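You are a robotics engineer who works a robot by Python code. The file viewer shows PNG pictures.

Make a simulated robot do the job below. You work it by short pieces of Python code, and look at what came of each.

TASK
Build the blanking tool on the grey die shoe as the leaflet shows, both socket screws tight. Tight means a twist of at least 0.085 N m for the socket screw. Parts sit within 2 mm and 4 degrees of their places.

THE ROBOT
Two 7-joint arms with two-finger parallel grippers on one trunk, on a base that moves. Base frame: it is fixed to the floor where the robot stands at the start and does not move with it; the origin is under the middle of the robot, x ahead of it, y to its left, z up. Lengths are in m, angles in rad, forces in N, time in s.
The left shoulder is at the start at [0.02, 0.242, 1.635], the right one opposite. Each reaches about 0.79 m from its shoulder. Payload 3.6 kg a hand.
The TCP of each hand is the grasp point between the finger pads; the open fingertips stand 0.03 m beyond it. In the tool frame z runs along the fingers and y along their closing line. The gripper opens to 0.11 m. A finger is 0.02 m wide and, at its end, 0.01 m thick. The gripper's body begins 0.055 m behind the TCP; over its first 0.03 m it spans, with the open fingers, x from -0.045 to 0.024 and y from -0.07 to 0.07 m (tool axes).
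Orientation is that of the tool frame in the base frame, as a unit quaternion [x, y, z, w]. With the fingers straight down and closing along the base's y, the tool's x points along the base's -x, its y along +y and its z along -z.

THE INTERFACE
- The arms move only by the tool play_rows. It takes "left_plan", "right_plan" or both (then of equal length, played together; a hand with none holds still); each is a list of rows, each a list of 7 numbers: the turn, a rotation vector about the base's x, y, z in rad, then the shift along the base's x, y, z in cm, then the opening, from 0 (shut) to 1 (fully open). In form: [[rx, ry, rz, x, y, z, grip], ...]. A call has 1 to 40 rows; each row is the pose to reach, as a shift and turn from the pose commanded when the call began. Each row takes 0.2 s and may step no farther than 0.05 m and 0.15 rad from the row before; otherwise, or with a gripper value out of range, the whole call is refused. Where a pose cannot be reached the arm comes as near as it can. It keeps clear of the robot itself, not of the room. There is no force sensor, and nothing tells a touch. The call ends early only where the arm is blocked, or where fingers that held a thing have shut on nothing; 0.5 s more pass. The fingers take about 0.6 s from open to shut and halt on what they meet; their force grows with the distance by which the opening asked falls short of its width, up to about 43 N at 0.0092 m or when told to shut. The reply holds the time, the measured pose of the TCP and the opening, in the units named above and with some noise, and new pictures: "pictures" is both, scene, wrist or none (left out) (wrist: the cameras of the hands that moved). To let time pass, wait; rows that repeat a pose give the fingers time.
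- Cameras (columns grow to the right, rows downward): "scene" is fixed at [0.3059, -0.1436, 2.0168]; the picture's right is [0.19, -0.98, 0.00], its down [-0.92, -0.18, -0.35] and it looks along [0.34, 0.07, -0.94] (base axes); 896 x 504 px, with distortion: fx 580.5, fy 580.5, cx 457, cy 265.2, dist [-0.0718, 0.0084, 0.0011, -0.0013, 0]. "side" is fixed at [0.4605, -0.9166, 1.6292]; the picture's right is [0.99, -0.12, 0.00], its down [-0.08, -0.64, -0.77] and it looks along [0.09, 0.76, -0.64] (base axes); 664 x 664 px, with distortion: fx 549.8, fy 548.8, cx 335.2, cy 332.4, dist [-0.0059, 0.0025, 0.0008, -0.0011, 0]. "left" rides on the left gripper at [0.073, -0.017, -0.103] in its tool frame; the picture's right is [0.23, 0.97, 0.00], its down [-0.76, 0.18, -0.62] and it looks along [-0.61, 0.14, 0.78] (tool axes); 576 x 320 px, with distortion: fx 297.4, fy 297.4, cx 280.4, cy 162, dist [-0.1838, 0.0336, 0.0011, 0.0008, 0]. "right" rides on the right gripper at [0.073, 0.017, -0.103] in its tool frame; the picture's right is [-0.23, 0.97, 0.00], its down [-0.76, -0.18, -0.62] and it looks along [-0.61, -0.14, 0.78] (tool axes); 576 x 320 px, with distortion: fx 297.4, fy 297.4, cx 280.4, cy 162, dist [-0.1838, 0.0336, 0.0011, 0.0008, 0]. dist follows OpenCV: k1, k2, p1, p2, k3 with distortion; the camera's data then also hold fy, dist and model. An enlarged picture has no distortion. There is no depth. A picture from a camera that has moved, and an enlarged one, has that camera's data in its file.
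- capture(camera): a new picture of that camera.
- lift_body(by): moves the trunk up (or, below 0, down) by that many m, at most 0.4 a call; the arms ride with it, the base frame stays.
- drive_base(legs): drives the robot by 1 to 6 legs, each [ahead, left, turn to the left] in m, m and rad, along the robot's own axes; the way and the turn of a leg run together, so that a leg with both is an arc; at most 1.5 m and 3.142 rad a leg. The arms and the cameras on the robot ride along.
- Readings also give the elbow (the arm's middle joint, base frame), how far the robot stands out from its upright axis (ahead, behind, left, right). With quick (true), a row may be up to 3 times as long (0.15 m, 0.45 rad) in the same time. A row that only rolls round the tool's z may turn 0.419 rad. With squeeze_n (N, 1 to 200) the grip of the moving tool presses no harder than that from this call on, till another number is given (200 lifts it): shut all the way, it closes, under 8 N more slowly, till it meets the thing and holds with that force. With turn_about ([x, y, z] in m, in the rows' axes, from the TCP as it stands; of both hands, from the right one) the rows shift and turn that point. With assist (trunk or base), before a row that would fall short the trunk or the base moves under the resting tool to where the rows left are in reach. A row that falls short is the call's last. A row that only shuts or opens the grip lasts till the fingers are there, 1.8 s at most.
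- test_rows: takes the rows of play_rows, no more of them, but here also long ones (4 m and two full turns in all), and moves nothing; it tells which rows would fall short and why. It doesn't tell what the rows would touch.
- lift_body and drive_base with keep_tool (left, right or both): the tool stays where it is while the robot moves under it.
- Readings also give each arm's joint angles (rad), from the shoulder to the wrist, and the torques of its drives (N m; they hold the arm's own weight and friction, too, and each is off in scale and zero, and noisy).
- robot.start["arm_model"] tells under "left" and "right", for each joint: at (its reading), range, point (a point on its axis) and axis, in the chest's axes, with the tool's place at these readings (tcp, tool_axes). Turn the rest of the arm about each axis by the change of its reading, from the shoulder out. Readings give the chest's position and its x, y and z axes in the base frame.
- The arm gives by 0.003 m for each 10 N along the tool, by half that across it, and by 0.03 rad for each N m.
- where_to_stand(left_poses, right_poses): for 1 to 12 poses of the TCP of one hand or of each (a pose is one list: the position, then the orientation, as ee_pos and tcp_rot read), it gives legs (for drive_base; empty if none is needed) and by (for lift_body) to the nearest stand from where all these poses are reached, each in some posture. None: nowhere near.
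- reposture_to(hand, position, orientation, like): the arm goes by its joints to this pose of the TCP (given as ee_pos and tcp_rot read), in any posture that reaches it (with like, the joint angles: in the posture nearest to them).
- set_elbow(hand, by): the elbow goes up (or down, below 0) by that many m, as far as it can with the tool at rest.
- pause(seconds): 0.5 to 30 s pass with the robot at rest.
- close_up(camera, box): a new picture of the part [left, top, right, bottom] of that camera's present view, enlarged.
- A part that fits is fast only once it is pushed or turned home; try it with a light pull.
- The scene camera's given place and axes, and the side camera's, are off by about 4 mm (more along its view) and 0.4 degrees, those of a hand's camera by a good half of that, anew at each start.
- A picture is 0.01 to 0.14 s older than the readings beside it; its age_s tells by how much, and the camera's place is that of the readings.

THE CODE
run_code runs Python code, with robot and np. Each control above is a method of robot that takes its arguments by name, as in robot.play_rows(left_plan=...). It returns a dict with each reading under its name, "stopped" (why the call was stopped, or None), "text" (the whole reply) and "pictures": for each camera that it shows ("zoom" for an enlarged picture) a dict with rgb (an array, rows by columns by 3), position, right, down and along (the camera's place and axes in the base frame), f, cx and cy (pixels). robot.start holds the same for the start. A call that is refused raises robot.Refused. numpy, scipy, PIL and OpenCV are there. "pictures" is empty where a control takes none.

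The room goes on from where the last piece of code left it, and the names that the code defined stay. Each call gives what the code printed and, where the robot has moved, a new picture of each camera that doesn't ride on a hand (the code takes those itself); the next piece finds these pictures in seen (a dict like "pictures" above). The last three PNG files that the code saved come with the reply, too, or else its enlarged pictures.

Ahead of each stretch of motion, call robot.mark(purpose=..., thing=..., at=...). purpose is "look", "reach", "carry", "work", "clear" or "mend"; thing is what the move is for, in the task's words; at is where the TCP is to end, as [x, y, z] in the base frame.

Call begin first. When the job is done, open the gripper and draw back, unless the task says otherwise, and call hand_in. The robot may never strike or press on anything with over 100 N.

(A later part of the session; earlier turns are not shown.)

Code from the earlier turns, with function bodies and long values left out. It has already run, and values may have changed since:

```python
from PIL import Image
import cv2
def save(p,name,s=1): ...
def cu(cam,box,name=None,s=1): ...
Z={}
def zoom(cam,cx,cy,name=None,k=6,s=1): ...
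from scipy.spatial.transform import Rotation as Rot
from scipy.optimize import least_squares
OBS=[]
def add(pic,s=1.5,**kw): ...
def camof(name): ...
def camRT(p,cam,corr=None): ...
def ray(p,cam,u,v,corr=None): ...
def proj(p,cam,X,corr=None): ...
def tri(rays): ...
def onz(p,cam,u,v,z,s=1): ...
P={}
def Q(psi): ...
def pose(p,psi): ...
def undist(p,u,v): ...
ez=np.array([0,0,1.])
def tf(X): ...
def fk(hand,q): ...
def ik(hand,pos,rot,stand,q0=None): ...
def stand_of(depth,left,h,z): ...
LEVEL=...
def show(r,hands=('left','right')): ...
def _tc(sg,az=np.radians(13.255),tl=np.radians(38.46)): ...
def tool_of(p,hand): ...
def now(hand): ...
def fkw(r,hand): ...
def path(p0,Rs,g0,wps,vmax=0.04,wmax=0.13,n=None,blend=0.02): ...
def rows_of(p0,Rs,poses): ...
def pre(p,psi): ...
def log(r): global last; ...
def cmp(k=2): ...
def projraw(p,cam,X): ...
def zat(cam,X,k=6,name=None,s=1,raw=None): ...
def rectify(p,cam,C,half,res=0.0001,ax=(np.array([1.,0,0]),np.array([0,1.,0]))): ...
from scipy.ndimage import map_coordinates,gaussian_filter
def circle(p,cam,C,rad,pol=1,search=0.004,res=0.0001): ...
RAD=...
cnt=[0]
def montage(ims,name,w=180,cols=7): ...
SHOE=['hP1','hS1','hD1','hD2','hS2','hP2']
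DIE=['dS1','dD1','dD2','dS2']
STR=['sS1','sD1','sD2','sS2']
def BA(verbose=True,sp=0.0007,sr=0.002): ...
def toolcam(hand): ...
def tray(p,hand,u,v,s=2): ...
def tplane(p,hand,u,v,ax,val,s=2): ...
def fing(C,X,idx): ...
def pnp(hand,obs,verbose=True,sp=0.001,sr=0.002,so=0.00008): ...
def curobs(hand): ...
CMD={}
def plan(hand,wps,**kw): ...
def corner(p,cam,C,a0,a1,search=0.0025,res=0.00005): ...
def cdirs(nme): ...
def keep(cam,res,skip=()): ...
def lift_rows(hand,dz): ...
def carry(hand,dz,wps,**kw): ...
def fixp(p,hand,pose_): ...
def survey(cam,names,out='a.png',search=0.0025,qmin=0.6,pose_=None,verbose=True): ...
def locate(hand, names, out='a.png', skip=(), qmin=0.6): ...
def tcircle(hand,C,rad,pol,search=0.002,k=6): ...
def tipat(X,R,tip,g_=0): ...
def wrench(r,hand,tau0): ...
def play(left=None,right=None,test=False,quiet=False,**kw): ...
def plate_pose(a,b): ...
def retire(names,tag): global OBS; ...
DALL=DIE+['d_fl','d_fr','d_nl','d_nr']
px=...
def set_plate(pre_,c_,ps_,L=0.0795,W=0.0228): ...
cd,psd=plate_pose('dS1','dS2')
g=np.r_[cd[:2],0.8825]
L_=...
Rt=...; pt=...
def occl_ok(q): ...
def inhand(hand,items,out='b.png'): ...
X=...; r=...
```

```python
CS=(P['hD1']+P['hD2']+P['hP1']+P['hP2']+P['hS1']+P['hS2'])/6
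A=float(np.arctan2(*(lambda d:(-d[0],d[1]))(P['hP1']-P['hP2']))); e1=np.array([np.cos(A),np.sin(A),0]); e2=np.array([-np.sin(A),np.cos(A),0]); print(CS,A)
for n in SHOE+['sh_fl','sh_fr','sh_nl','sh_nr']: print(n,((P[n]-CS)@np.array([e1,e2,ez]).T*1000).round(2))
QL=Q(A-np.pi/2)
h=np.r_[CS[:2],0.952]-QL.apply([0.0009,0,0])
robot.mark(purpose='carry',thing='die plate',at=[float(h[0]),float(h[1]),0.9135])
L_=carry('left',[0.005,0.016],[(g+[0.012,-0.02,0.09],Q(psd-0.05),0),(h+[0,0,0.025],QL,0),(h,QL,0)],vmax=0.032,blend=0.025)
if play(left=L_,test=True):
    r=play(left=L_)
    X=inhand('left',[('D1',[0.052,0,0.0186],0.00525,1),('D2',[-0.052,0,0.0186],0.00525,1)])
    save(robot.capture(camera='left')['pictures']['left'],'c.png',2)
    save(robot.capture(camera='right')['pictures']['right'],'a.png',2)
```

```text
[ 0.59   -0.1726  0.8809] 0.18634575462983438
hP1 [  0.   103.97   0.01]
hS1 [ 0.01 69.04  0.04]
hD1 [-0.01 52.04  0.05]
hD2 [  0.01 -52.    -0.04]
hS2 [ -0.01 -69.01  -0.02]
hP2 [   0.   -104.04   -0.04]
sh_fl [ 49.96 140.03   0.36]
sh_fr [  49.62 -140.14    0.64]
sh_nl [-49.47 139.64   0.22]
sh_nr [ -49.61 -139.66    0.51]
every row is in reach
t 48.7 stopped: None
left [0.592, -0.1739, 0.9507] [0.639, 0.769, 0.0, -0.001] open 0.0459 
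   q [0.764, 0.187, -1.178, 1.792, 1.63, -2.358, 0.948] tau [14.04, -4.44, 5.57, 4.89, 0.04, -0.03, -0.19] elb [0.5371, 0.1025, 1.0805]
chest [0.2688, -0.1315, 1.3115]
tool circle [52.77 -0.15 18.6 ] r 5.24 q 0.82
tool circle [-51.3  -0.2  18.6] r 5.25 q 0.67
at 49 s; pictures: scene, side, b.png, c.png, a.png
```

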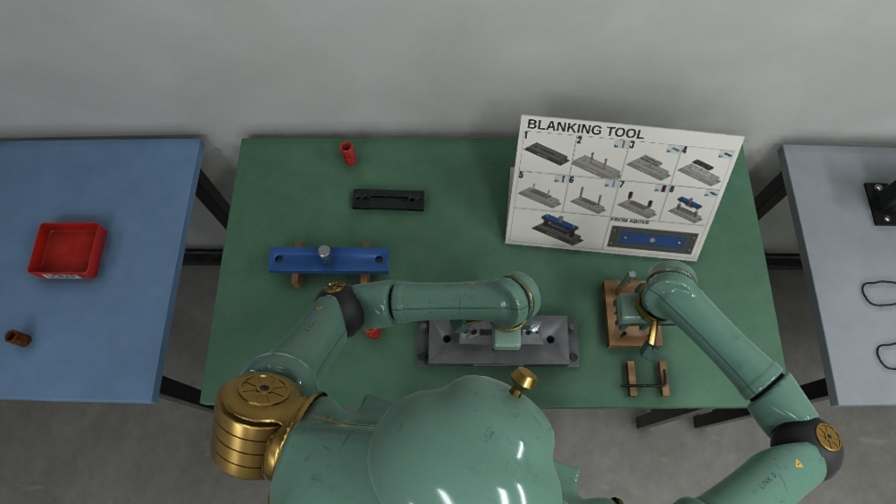

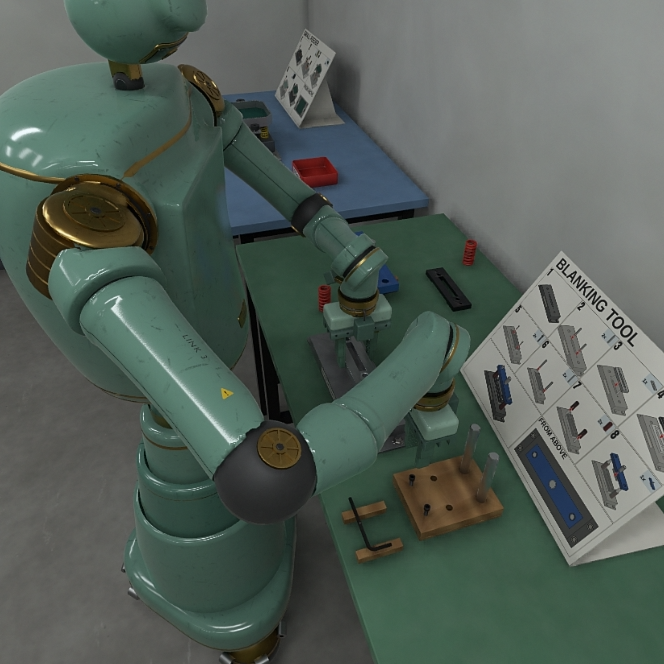

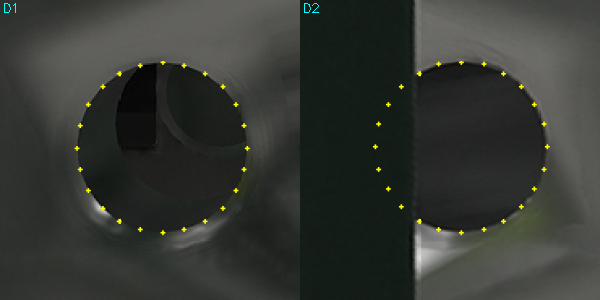

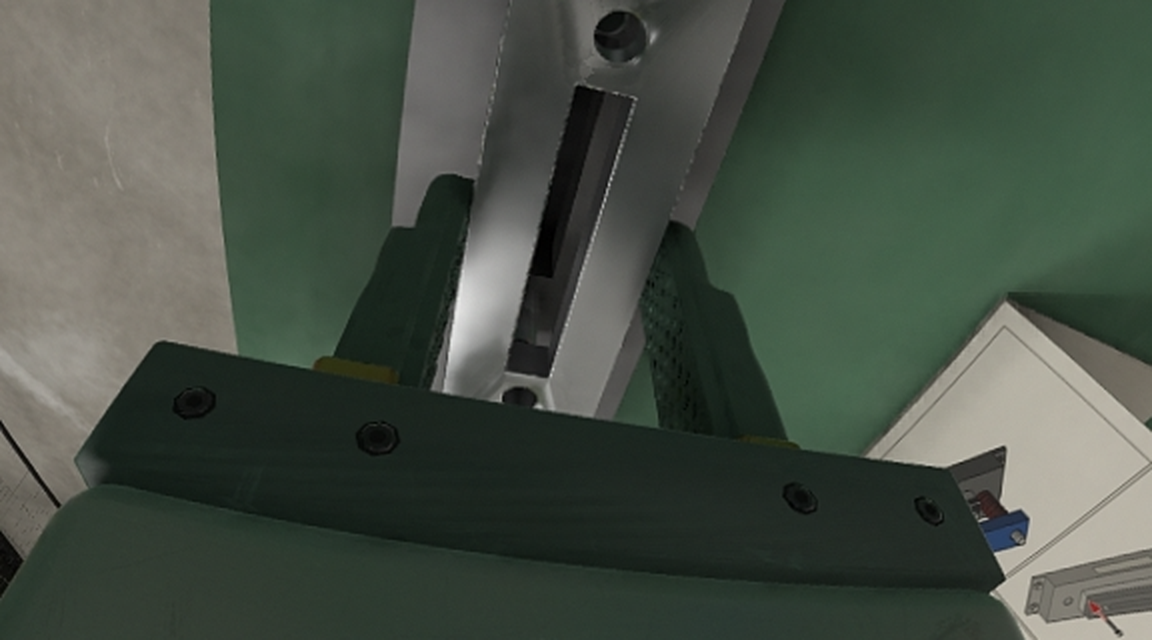

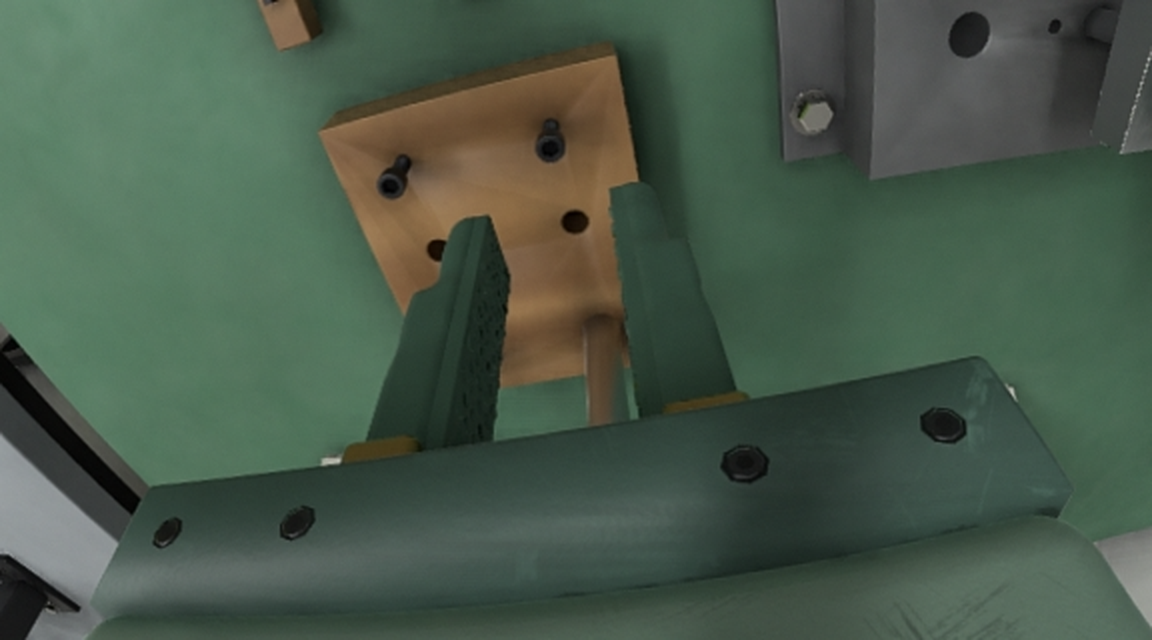

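```python
def edgept(p,cam,C,al,nr,search=0.003,res=0.00005,half=0.003):
    im,n=rectify(p,cam,C,max(search,half)+0.0005,res,(nr,al)); g_=gaussian_filter(np.sqrt(im.astype(float)+5),(2,2,0)); k=int(search/res); m=int(half/res)
    d=np.linalg.norm(np.gradient(g_[n-m:n+m].mean(0),axis=0),axis=1)[n-k:n+k+1]; j=d.argmax(); lo=max(j-6,0); w=np.clip(d[lo:j+7]-0.5*d[j],0,None)
    o=(w*np.arange(lo,lo+len(w))).sum()/w.sum()-k; v=im.copy(); cv2.line(v,(int(n+o),0),(int(n+o),25),(255,255,0),1)
    return C+o*res*nr,1-4*np.median(d)/d[j],v
def pnp2(hand,pts,lines,sp=0.001,sr=0.002,so=0.0001,prior=None):
    p0,Rt0=prior or now(hand); Rt0=Rt0.as_matrix(); Rc,tc=toolcam(hand)
    def f(d):
        Rt=cv2.Rodrigues(d[:3])[0]@Rt0; t=p0+d[3:]+Rt@tc; R=Rt@Rc; out=[]
        for p,X,u,v in pts:
            q=(X-t)@R; out+=list((q[:2]-np.array([(u-p['cx'])/p['f'],(v-p['cy'])/p['f']])*q[2])/so)
        for p,X,al,u,v in lines:
            dd=R@np.array([(u-p['cx'])/p['f'],(v-p['cy'])/p['f'],1]); n_=np.cross(dd,al); out.append((X-t)@n_/np.linalg.norm(n_)/so)
        return np.r_[out,d[:3]/sr,d[3:]/sp]
    s=least_squares(f,np.zeros(6),x_scale=0.001); d=s.x; sd=np.sqrt(np.diag(np.linalg.inv(s.jac.T@s.jac)))
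    p=p0+d[3:]; R=Rot.from_rotvec(d[:3])*Rot.from_matrix(Rt0); zz=R.apply([0,0,1.]); xx=R.apply([-1.,0,0])
    print('pnp2 pos',p,'tilt',zz[:2],'yaw %.4f'%np.arctan2(xx[1],xx[0]),'d',(d*1000).round(2),'sd',(sd*1000).round(2),'res',(s.fun[:-6]*so*1000).round(2))
    return p,R
def edges(hand,spec,pose_=None,search=0.003):
    raw=fixp(robot.capture(camera=hand)['pictures'][hand],hand,pose_); L=[]; ims=[]
    for C,al,nr in spec:
        p=fixp(zat(hand,C,6,raw=raw),hand,pose_)
        if p is None: continue
        X,q,v=edgept(p,hand,C,al,nr,search); ims.append(('%.2f %.2f'%(q,(X-C)@nr*1000),v))
        if q>0.5: L.append((p,C,al,*proj(p,hand,X)))
    return L,ims
spec=[(CS-0.0499*e1+s*e2,e2,e1) for s in(0.04,0.015,-0.015)]+[(CS+0.0499*e1+s*e2,e2,e1) for s in(0.05,0.02,-0.005,-0.085)]
Ls,ims=edges('left',spec)
pt,Rt=pnp2('left',[],Ls)
p=fixp(zat('left',P['dowA'],6),'left',(pt,Rt)); im,n=rectify(p,'left',P['dowA'],0.008,0.00004,(e1,e2)); im=np.clip(im*3.0,0,255).astype(np.uint8)
for rr in(100,125):
    for a in np.arange(0,6.28,0.2): cv2.circle(im,(int(n+rr*np.cos(a)),int(n+rr*np.sin(a))),1,(255,255,0),-1)
Image.fromarray(im).resize((800,800)).save('b.png')
set_plate('d',pt+Rt.apply([0.00074,-0.00017,0.0186]),A-np.pi/2)
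res=survey('scene',['hP1','hP2']+DIE,'c.png',0.0025,0.4)
montage(ims,'a.png'); print(h,CS)
```

```text
pnp2 pos [ 0.5912 -0.1731  0.9511] tilt [-0.0001 -0.0005] yaw -1.3834 d [-0.18 -0.09  2.59 -0.02 -0.    1.01] sd [1.81 1.97 0.98 0.25 0.98 0.14] res [-0.05 -0.04  0.07 -0.   -0.   -0.01  0.04]
scene hP1 [0.2  0.04] r7.99; hP2 [0.01 0.05] r8.01; dS1 [ 0.19 -0.34] r3.28; dD1 [ 0.35 -0.35] r5.19; dD2 [ 0.57 -0.33] r5.22; dS2 [ 0.56 -0.33] r3.44
[ 0.5902 -0.1735  0.952 ] [ 0.59   -0.1726  0.8809]
at 49 s; pictures: b.png, c.png, a.png
```

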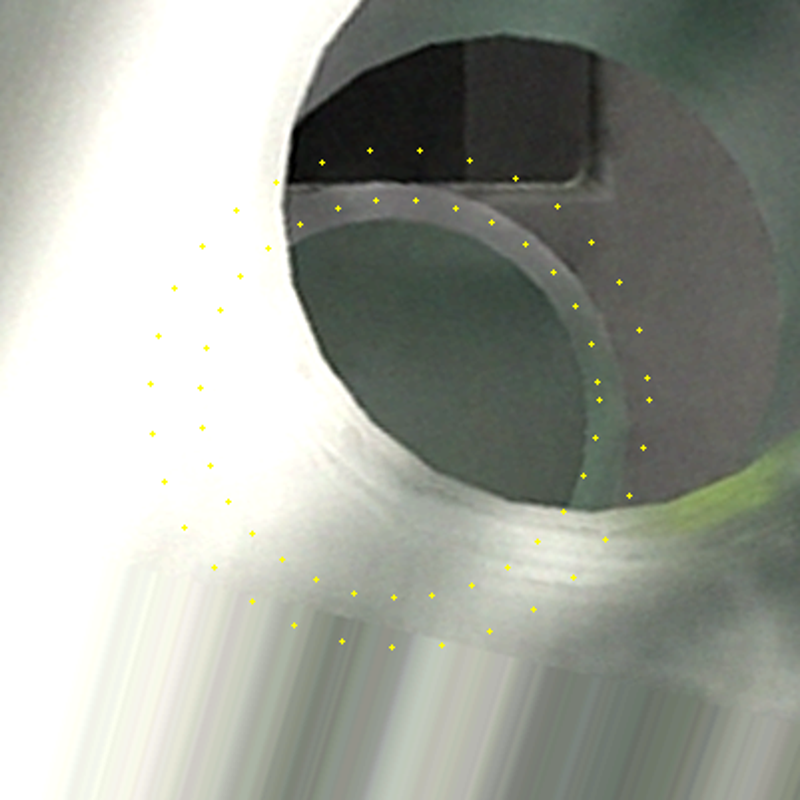

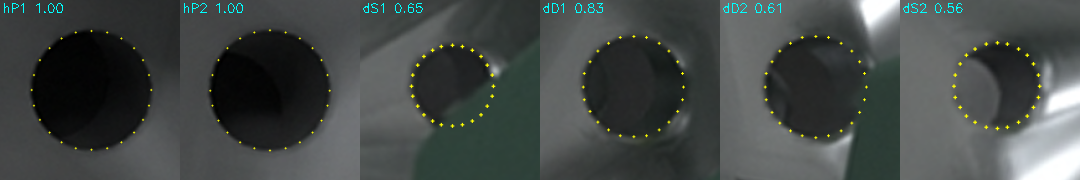

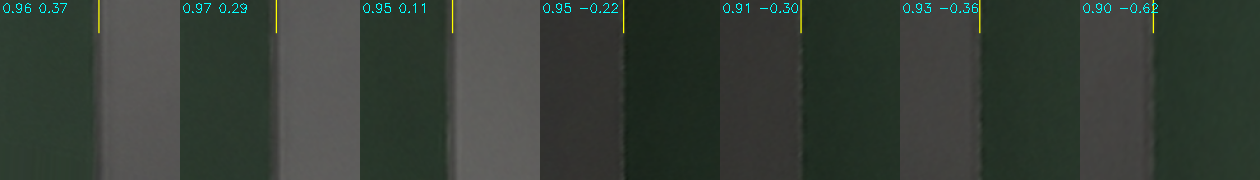

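```python
CMD['left'][:2]=pt+0.0003*e1-0.00036*e2,Rot.from_rotvec([0,0,0.0007])*Rt
bot=np.array([0.00074,-0.00017,0.0325]); tau0=np.array(last['left_joint torques'])
r=play(left=[tipat(CS+[0,0,d/1000],QL,bot) for d in(35,32,30,28,26,23)])
F=wrench(r,'left',tau0); print('F',F,CMD['left'][0],now('left')[0])
if F[2]>-6:
    r=play(left=[tipat(CS+[0,0,d/1000],QL,bot) for d in(19,13,7,2,-1,-4)])
    print('F',wrench(r,'left',tau0),CMD['left'][0],now('left')[0])
X=inhand('left',[('D1',[0.052,0,0.0186],0.00525,1)])
save(robot.capture(camera='left')['pictures']['left'],'c.png',2)
zat('right',P['hS2']+[0,0,0.01],3.5,'a.png',2);
```

```text
t 50.2 stopped: None
left [0.5886, -0.1727, 0.9366] [0.639, 0.769, -0.001, -0.001] open 0.0459 
   q [0.731, 0.182, -1.176, 1.765, 1.562, -2.314, 0.892] tau [13.8, -5.65, 5.36, 5.19, 0.18, 0.1, -0.14] elb [0.5289, 0.1029, 1.0727]
chest [0.269, -0.1316, 1.3114]
F [-0.6 -2.4 -0.5] [ 0.5903 -0.1733  0.9364] [ 0.5892 -0.174   0.9354]
t 51.7 stopped: None
left [0.5905, -0.1739, 0.9125] [0.639, 0.769, 0.001, -0.001] open 0.0459 
   q [0.691, 0.175, -1.175, 1.712, 1.459, -2.236, 0.799] tau [10.19, -4.28, 2.45, 3.1, -0.03, 0.38, -0.09] elb [0.5238, 0.1033, 1.0648]
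chest [0.2683, -0.1311, 1.3117]
F [ -1.5  -3.8 -12.1] [ 0.5903 -0.1733  0.9094] [ 0.5906 -0.1747  0.9126]
tool circle [52.68 -0.01 18.6 ] r 5.39 q 0.46
at 52 s; pictures: scene, side, b.png, c.png, a.png
```

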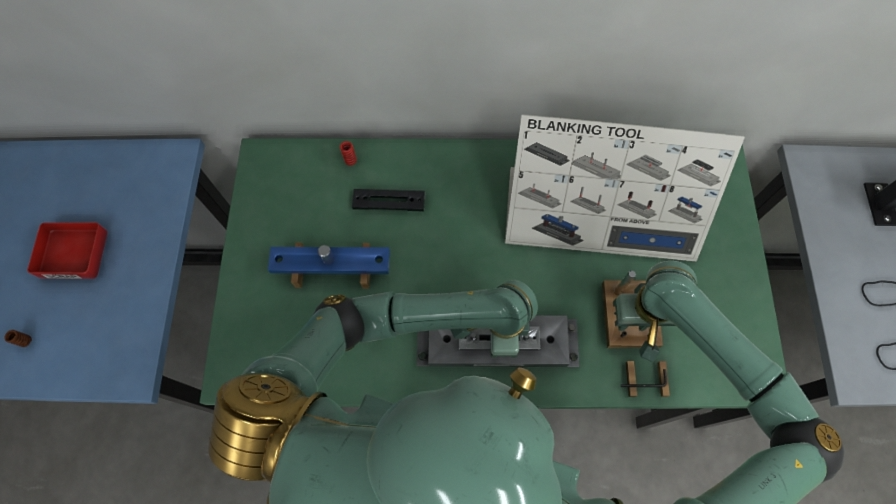

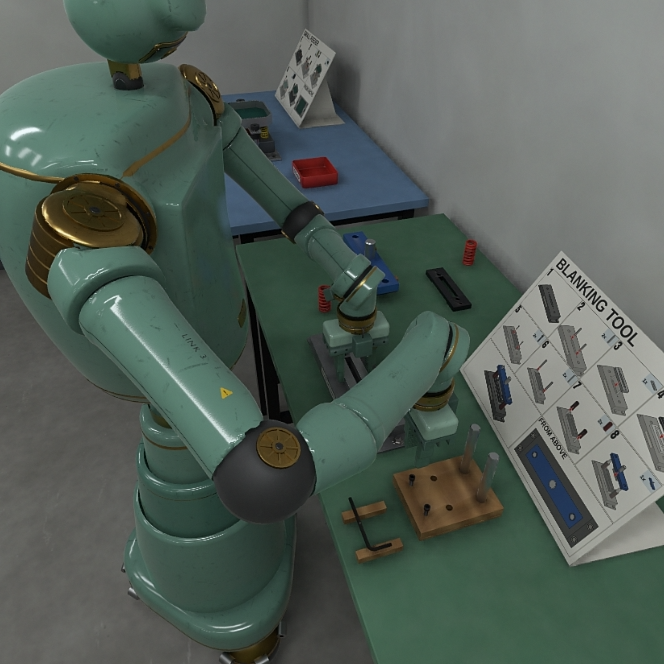

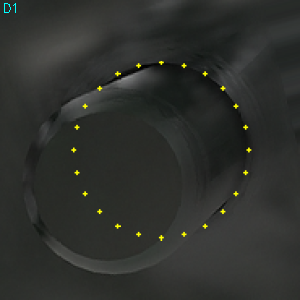

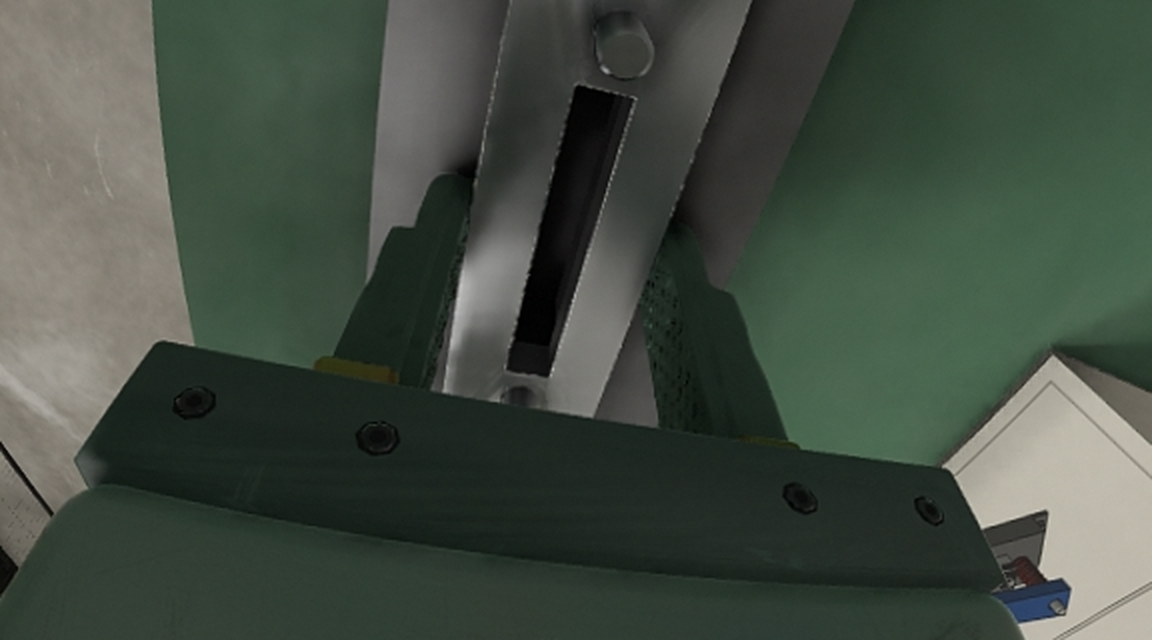

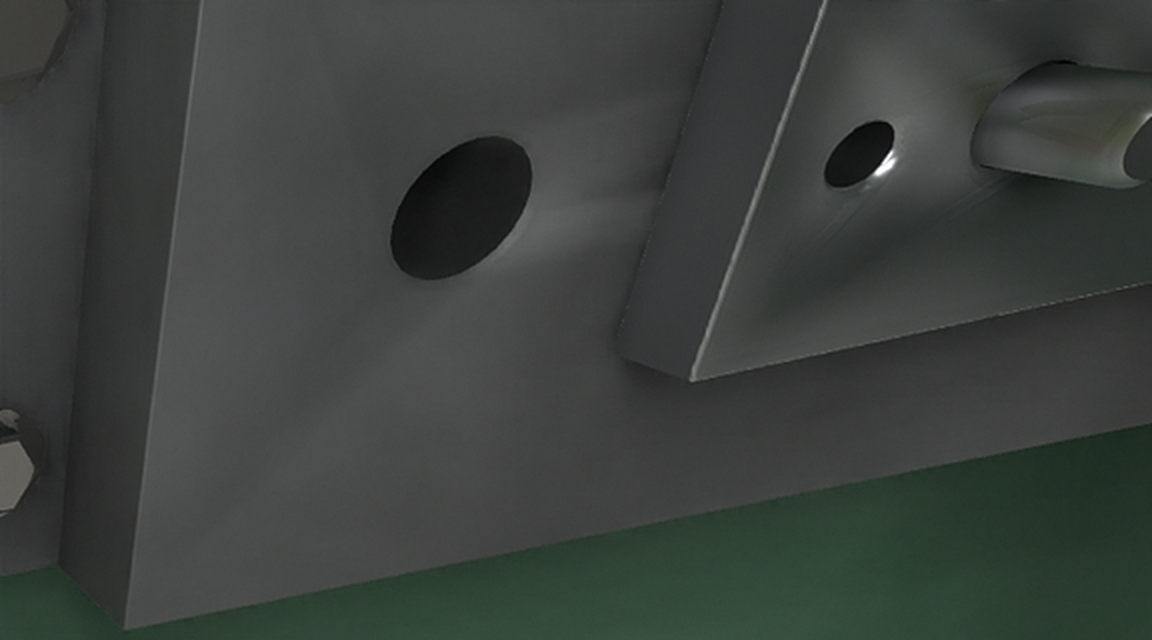

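```python
CMD['left'][0]=CMD['left'][0]+[0,0,0.0012]
c=CMD['left'][0].copy()
robot.mark(purpose='clear',thing='die plate',at=[float(c[0]),float(c[1]),0.955])
r=play(left=[(np.r_[c[:2],0.9128],QL,0),(np.r_[c[:2],0.9128],QL,0.066),(np.r_[c[:2],0.922],QL,0.066),(np.r_[c[:2],0.94],QL,0.066),(np.r_[c[:2],0.957],QL,0.066)],quiet=True)
set_plate('d',CS+[0,0,0.014],A-np.pi/2)
(pt,Rt),res=locate('left',['dowA','dowB','dS2','hP2']); keep('left',res,skip=('dowA','dowB','dS2')); print(CMD['left'][0])
res=survey('scene',STR+['dS1','dS2'],'b.png',0.0025,0.4)
cs,pss=plate_pose('sS1','sS2'); print(cs,pss)
g=np.r_[cs[:2],0.882]
L_=plan('left',[(np.r_[c[:2],0.975]+[0.02,0.02,0],QL,0.066),(g+[0,0,0.06],Q(pss),0.066),(g+[0,0,0.028],Q(pss),0.066)],vmax=0.035)
play(left=L_+[(g,Q(pss),0.06)],test=True)
```

```text
left hP2 [ 0.01 -0.01] r8.04
pnp left 1 pos [ 0.5899 -0.1736  0.9547] rot [ 0.0004  0.0011 -1.3844] d [ 0.04 -0.5   0.7   1.66  0.33  0.15] sd [1.94 1.98 1.96 0.32 0.7  0.73] maxres 0.01
[ 0.5903 -0.1733  0.957 ]
scene sS1 [-0.27 -0.07] r3.19; sD1 [-0.04 -0.17] r5.09; sD2 [-0.1  -0.09] r5.11; sS2 [-0.05 -0.14] r3.21; dS1 [-0.21 -0.46] r3.25; dS2 [ 0.03 -0.53] r3.24
[0.8626 0.1221 0.8616] -1.4147292477531552
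every row is in reach
at 53 s; pictures: scene, side, a.png, b.png
```

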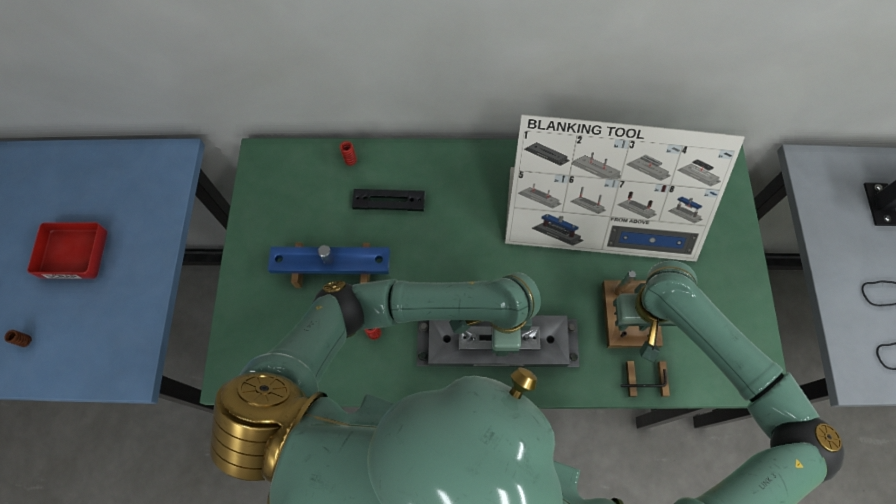

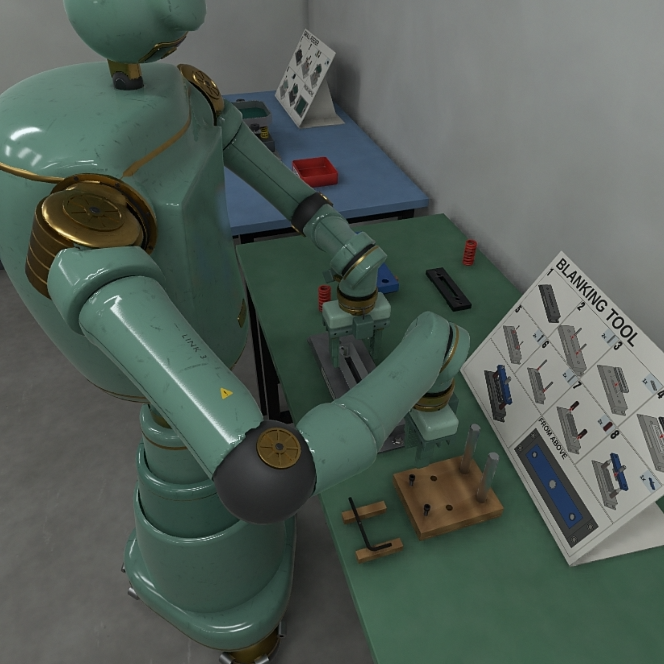

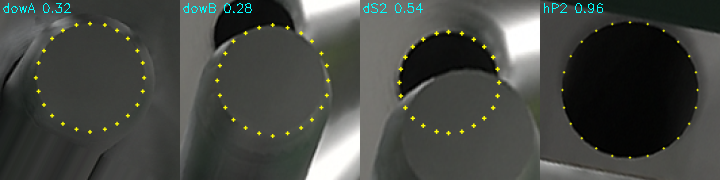

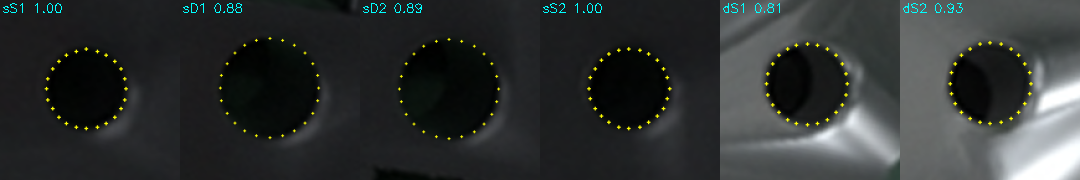

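```python
OBS=[o for o in OBS if not o[0].startswith('l%d_'%cnt[0])]
CMD['left'][0]=CMD['left'][0]-[0,0,0.0012]
robot.mark(purpose='reach',thing='stripper plate',at=g.tolist())
L_=plan('left',[(np.r_[c[:2],0.975]+[0.02,0.02,0],QL,0.066),(g+[0,0,0.075],Q(pss),0.066),(g+[0,0,0.028],Q(pss),0.066)],vmax=0.035)
r=play(left=L_)
save(robot.capture(camera='left')['pictures']['left'],'c.png',2)
(pt,Rt),res=locate('left',STR+['tP2']); print(CMD['left'][0])
```

```text
t 56.9 stopped: None
left [0.8615, 0.121, 0.9085] [0.649, 0.761, -0.002, -0.002] open 0.0658 
   q [0.963, 0.414, -0.686, 0.771, 1.325, -1.789, -0.592] tau [17.5, 2.64, 2.84, 3.74, 0.08, -0.08, -0.12] elb [0.5835, 0.1759, 1.1445]
chest [0.27, -0.1325, 1.3108]
left sD2 [ 0.05 -0.01] r5.22; sS2 [-0.04  0.  ] r3.32
pnp left 2 pos [0.8619 0.1218 0.9092] rot [-0.0024  0.0022 -1.4142] d [ 0.07  0.07  0.39 -0.37  0.51 -0.4 ] sd [1.94 1.99 1.9  0.23 0.56 0.67] maxres 0.04
[0.8626 0.1221 0.91  ]
at 57 s; pictures: scene, side, c.png, a.png
```

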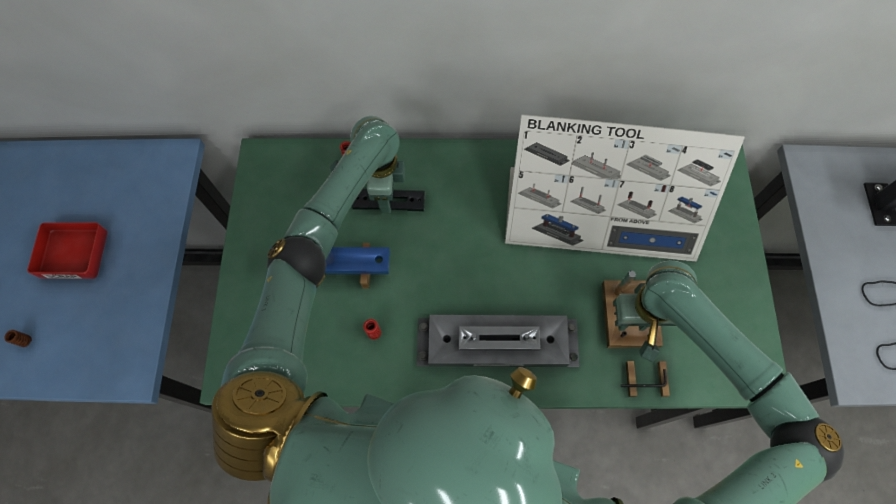

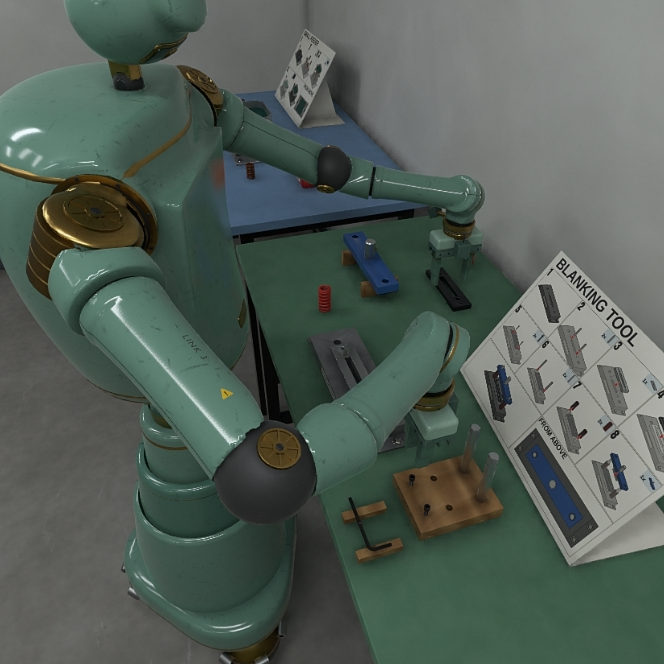

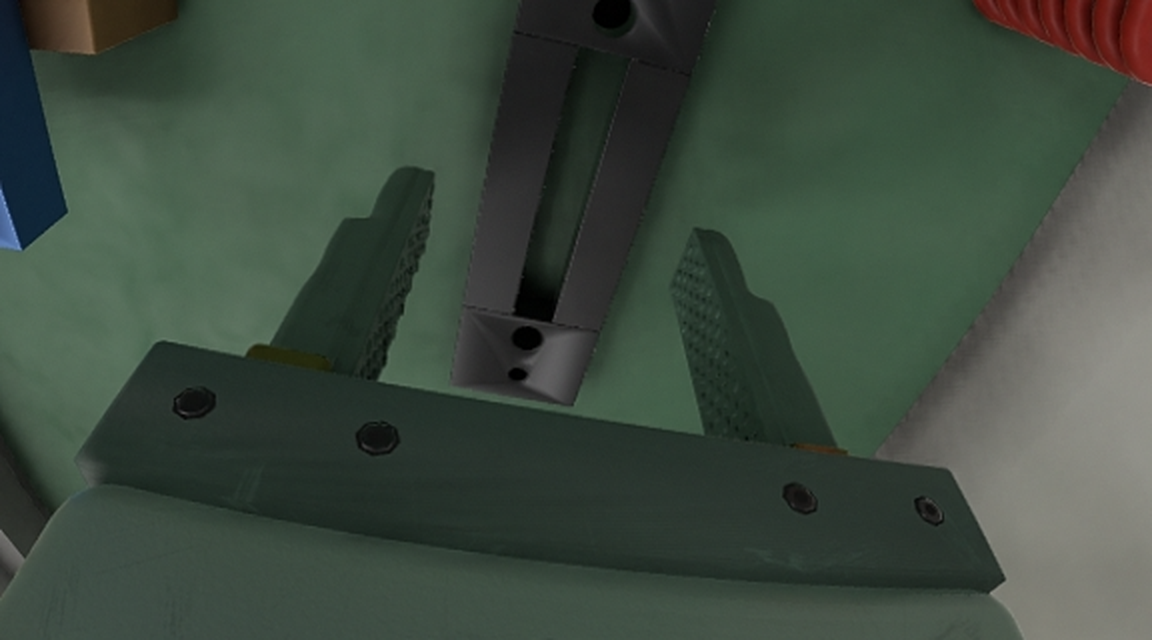

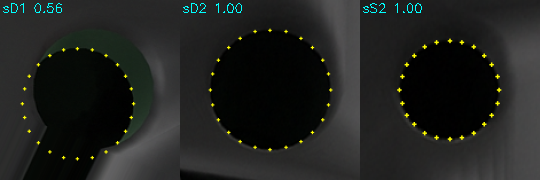

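```python
CMD['left'][:2]=pt,Rt
r=play(left=[(g+[0,0,d],Q(pss),o) for d,o in((0.02,0.064),(0.008,0.06),(0.0,0.056))],quiet=True)
def inhand(hand,items,out='b.png',search=0.0025):
    ims=[];X=[]
    for nme,C,rad,pol in items:
        x,v=tcircle(hand,C,rad,pol,search,5); ims.append((nme,(255*(v/255.)**0.6).astype(np.uint8))); X.append(x)
    montage(ims,out,300); return X
X=inhand('left',[('D1',[0.052,0,0.0204],0.00525,1),('D2',[-0.052,0,0.0204],0.00525,1)])
if abs(X[1][1])<0.0015 and abs(X[1][0]+0.052)<0.002:
    r=play(left=[(g,Q(pss),0.0)])
    X=inhand('left',[('D1',[0.052,0,0.0204],0.00525,1),('D2',[-0.052,0,0.0204],0.00525,1),('D1low',[0.052,0,0.0324],0.00525,1)],search=0.001)
save(robot.capture(camera='left')['pictures']['left'],'c.png',2)
```

```text
tool circle [52.03 -0.13 20.4 ] r 5.22 q 0.53
tool circle [-51.43   0.22  20.4 ] r 5.18 q 0.85
t 58.8 stopped: None
left [0.8629, 0.1221, 0.8824] [0.652, 0.759, 0.0, 0.0] open 0.0457 
   q [0.977, 0.367, -0.702, 0.628, 1.264, -1.658, -0.707] tau [17.84, 2.24, 2.9, 3.53, 0.23, 0.45, -0.3] elb [0.5843, 0.1631, 1.147]
chest [0.2697, -0.1326, 1.3108]
tool circle [51.71 -0.41 20.4 ] r 5.21 q 0.56
tool circle [-51.65  -0.06  20.4 ] r 5.18 q 0.82
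tool circle [51.49 -0.26 32.4 ] r 5.21 q 0.53
at 59 s; pictures: scene, side, b.png, c.png
```

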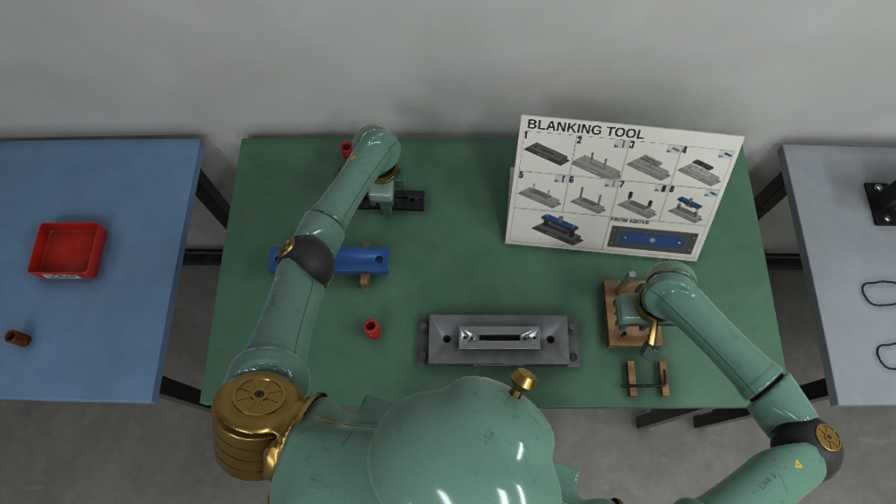

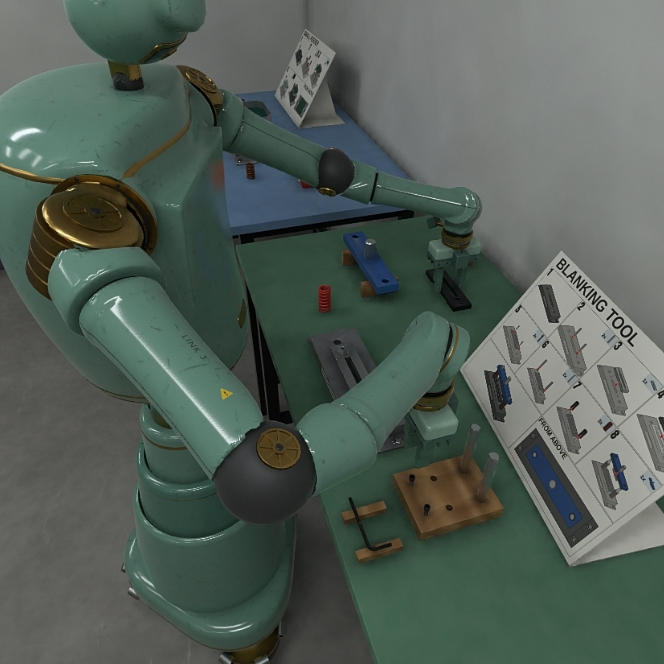

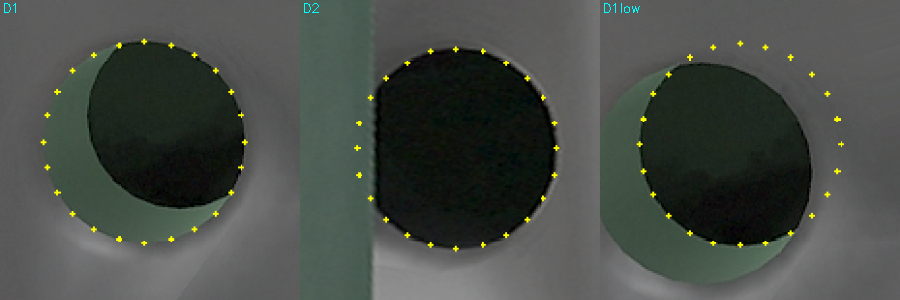

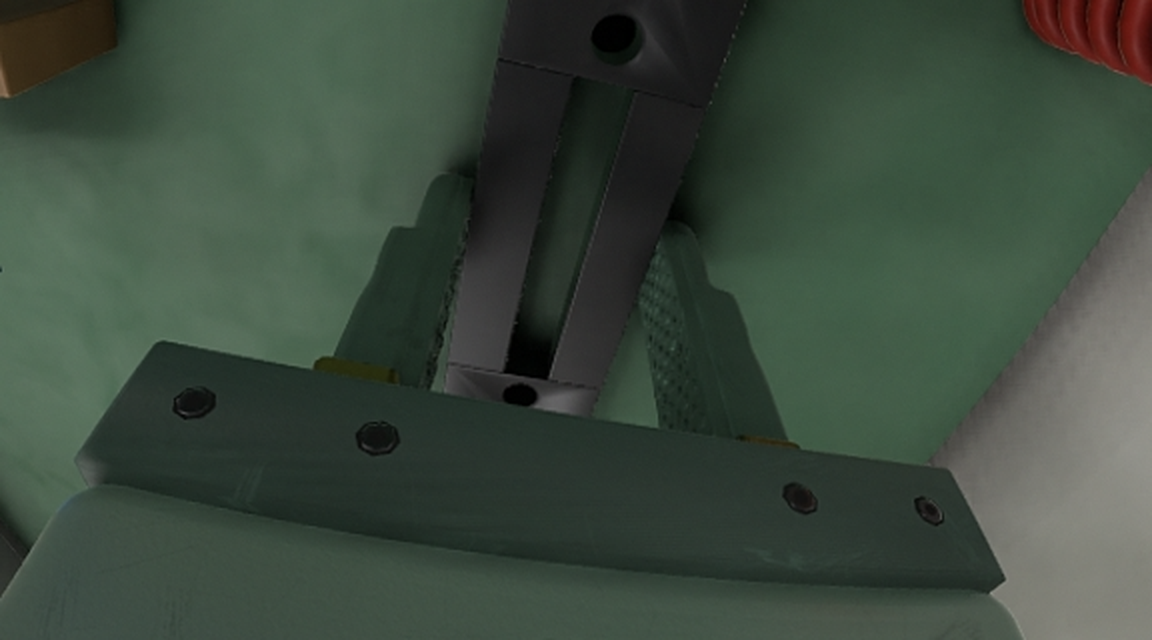

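```python
h=np.r_[CS[:2],0.950]-QL.apply([-0.0004,-0.0002,0])
robot.mark(purpose='carry',thing='stripper plate',at=[float(h[0]),float(h[1]),0.928])
L_=carry('left',[0.005,0.016],[(g+[-0.02,-0.02,0.085],Q(pss),0),(h+[0,0,0.022],QL,0),(h,QL,0)],vmax=0.032,blend=0.025)
if play(left=L_,test=True):
    r=play(left=L_)
    X=inhand('left',[('D1',[0.0516,-0.0003,0.0212],0.00522,1),('D2',[-0.0524,0,0.0212],0.00522,1)],search=0.001)
    Ls,ims=edges('left',spec); pt,Rt=pnp2('left',[],Ls)
    def dowview(pose_,name='b.png',X=None,radii=(0.004,0.005),hand='left',half=0.008):
        X=P['dowA'] if X is None else X
        p=fixp(zat(hand,X,5 if half<0.01 else 3),hand,pose_); im,n=rectify(p,hand,X,half,half/200,(e1,e2)); im=(255*(im/255.)**0.5).astype(np.uint8)
        for rr in radii:
            for a in np.arange(0,6.28,0.2): cv2.circle(im,(int(round(n+rr/half*200*np.cos(a))),int(round(n+rr/half*200*np.sin(a)))),1,(255,255,0),-1)
        Image.fromarray(im).resize((802,802)).save(name)
    dowview((pt,Rt),'a.png')
    set_plate('s',pt+Rt.apply((X[0]+X[1])/2),A-np.pi/2); print('plate centre offset',(((P['sS1']+P['sS2'])/2-CS)*1000).round(2))
    res=survey('scene',['hP1','hP2']+STR,'c.png',0.0015,0.4)
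```

```text
every row is in reach
t 63.2 stopped: None
left [0.5913, -0.1717, 0.9503] [0.638, 0.77, 0.002, -0.001] open 0.0457 
   q [0.754, 0.187, -1.171, 1.801, 1.628, -2.374, 0.955] tau [14.04, -4.21, 5.31, 4.85, 0.08, -0.18, -0.12] elb [0.5342, 0.107, 1.0796]
chest [0.2702, -0.1329, 1.3112]
tool circle [51.57 -0.34 21.2 ] r 5.62 q 0.50
tool circle [-52.5    0.05  21.2 ] r 5.22 q 0.82
pnp2 pos [ 0.5897 -0.1726  0.9502] tilt [0.0038 0.0015] yaw -1.3844 d [-0.73 -0.49  2.94  1.21  0.23 -0.78] sd [1.8  1.97 0.99 0.25 0.98 0.15] res [-0.01 -0.03  0.06 -0.02 -0.03 -0.    0.05]
plate centre offset [-0.35 -0.43 48.02]
scene hP1 [0.2  0.05] r7.99; hP2 [0.   0.05] r8.02; sS2 [0.96 0.52] r3.70
at 63 s; pictures: scene, side, b.png, a.png, c.png
```

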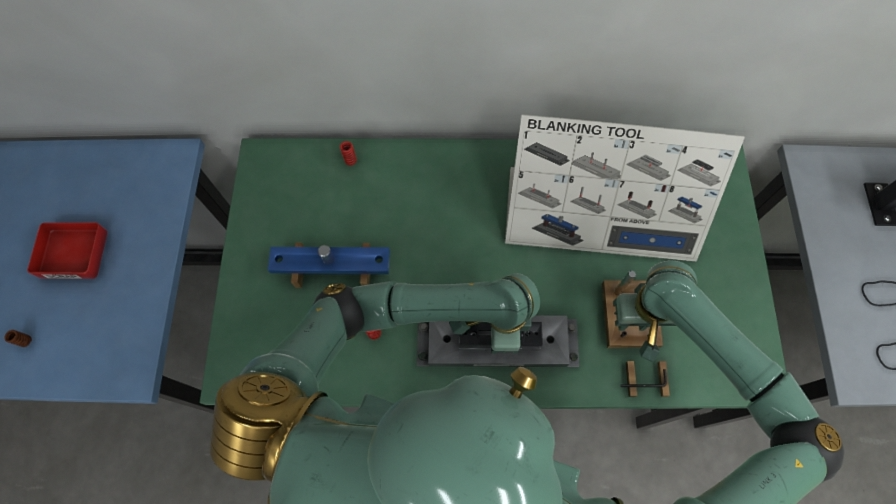

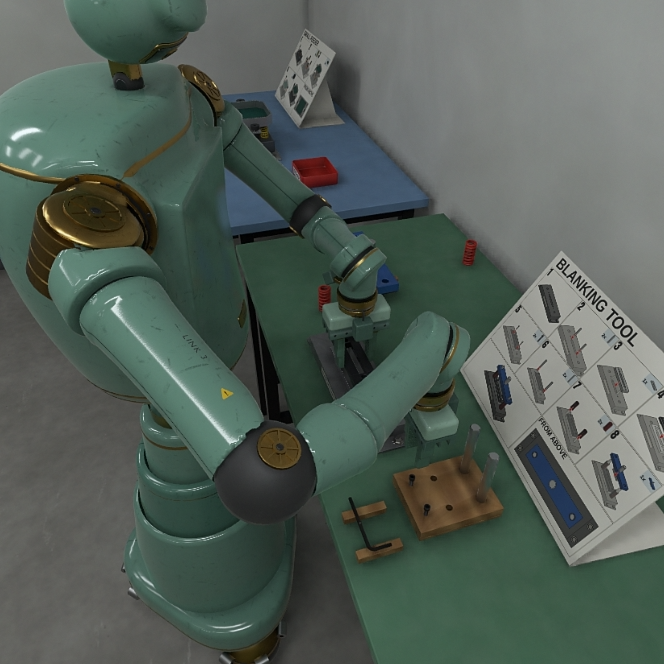

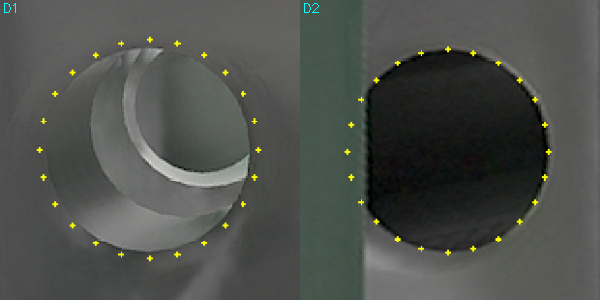

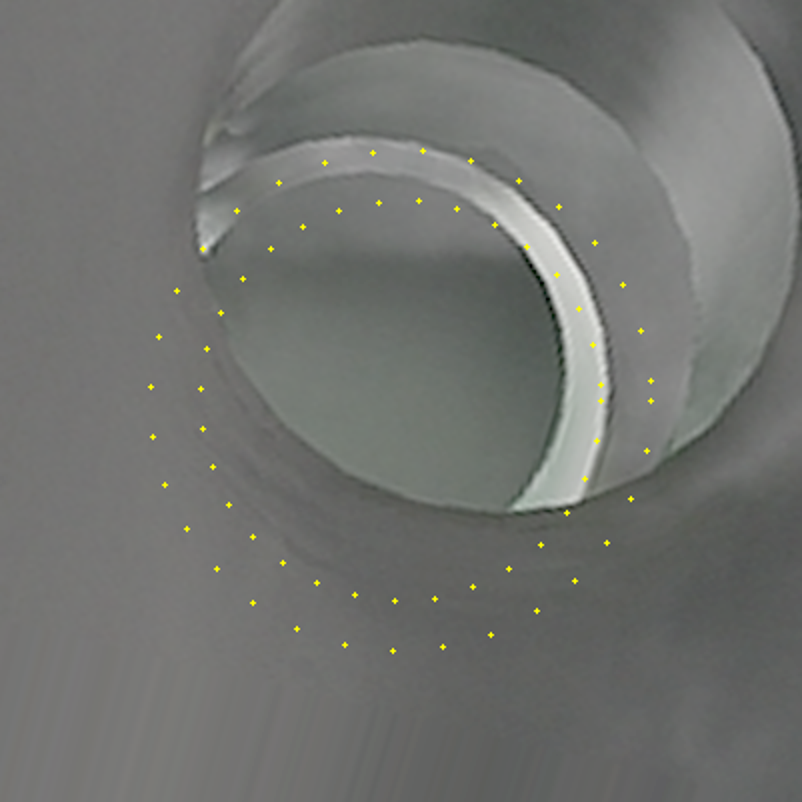

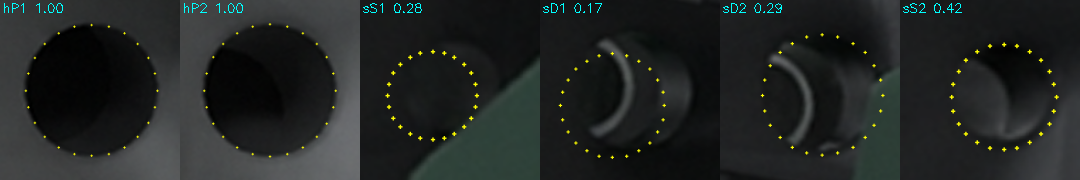

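```python
CMD['left'][:2]=pt+0.0005*e1+0.0003*e2,Rot.from_rotvec([0,0,0.0005])*Rt
bot=np.array([-0.00045,-0.00015,0.0332]); tau0=np.array(last['left_joint torques']); Ri=Rot.from_rotvec([0.0005,-0.0015,-0.003])*QL
r=play(left=[tipat(CS+[0,0,d/1000],Ri,bot) for d in(33,30,28,26,23)],quiet=True)
F=wrench(r,'left',tau0); print('F',F,CMD['left'][0],now('left')[0])
if F[2]>-6:
    r=play(left=[tipat(CS+[0,0,d/1000],Ri,bot) for d in(19,15,12,9)])
    print('F',wrench(r,'left',tau0),CMD['left'][0],now('left')[0])
save(robot.capture(camera='left')['pictures']['left'],'c.png',2)
zat('right',P['hS2']+[0,0,0.01],3.5,'a.png',2);
```

```text
F [-0.2 -0.1 -0.4] [ 0.5901 -0.1722  0.9371] [ 0.5889 -0.1745  0.9387]
t 65.5 stopped: None
left [0.5908, -0.1729, 0.9287] [0.639, 0.769, 0.0, 0.0] open 0.0457 
   q [0.691, 0.171, -1.141, 1.749, 1.515, -2.318, 0.848] tau [10.17, -3.52, 3.02, 2.13, -0.4, 0.23, -0.22] elb [0.5196, 0.1001, 1.0644]
chest [0.27, -0.1315, 1.312]
F [  1.7  -5.5 -15.3] [ 0.5901 -0.1722  0.9231] [ 0.5901 -0.1728  0.9289]
at 66 s; pictures: scene, side, c.png, a.png
```

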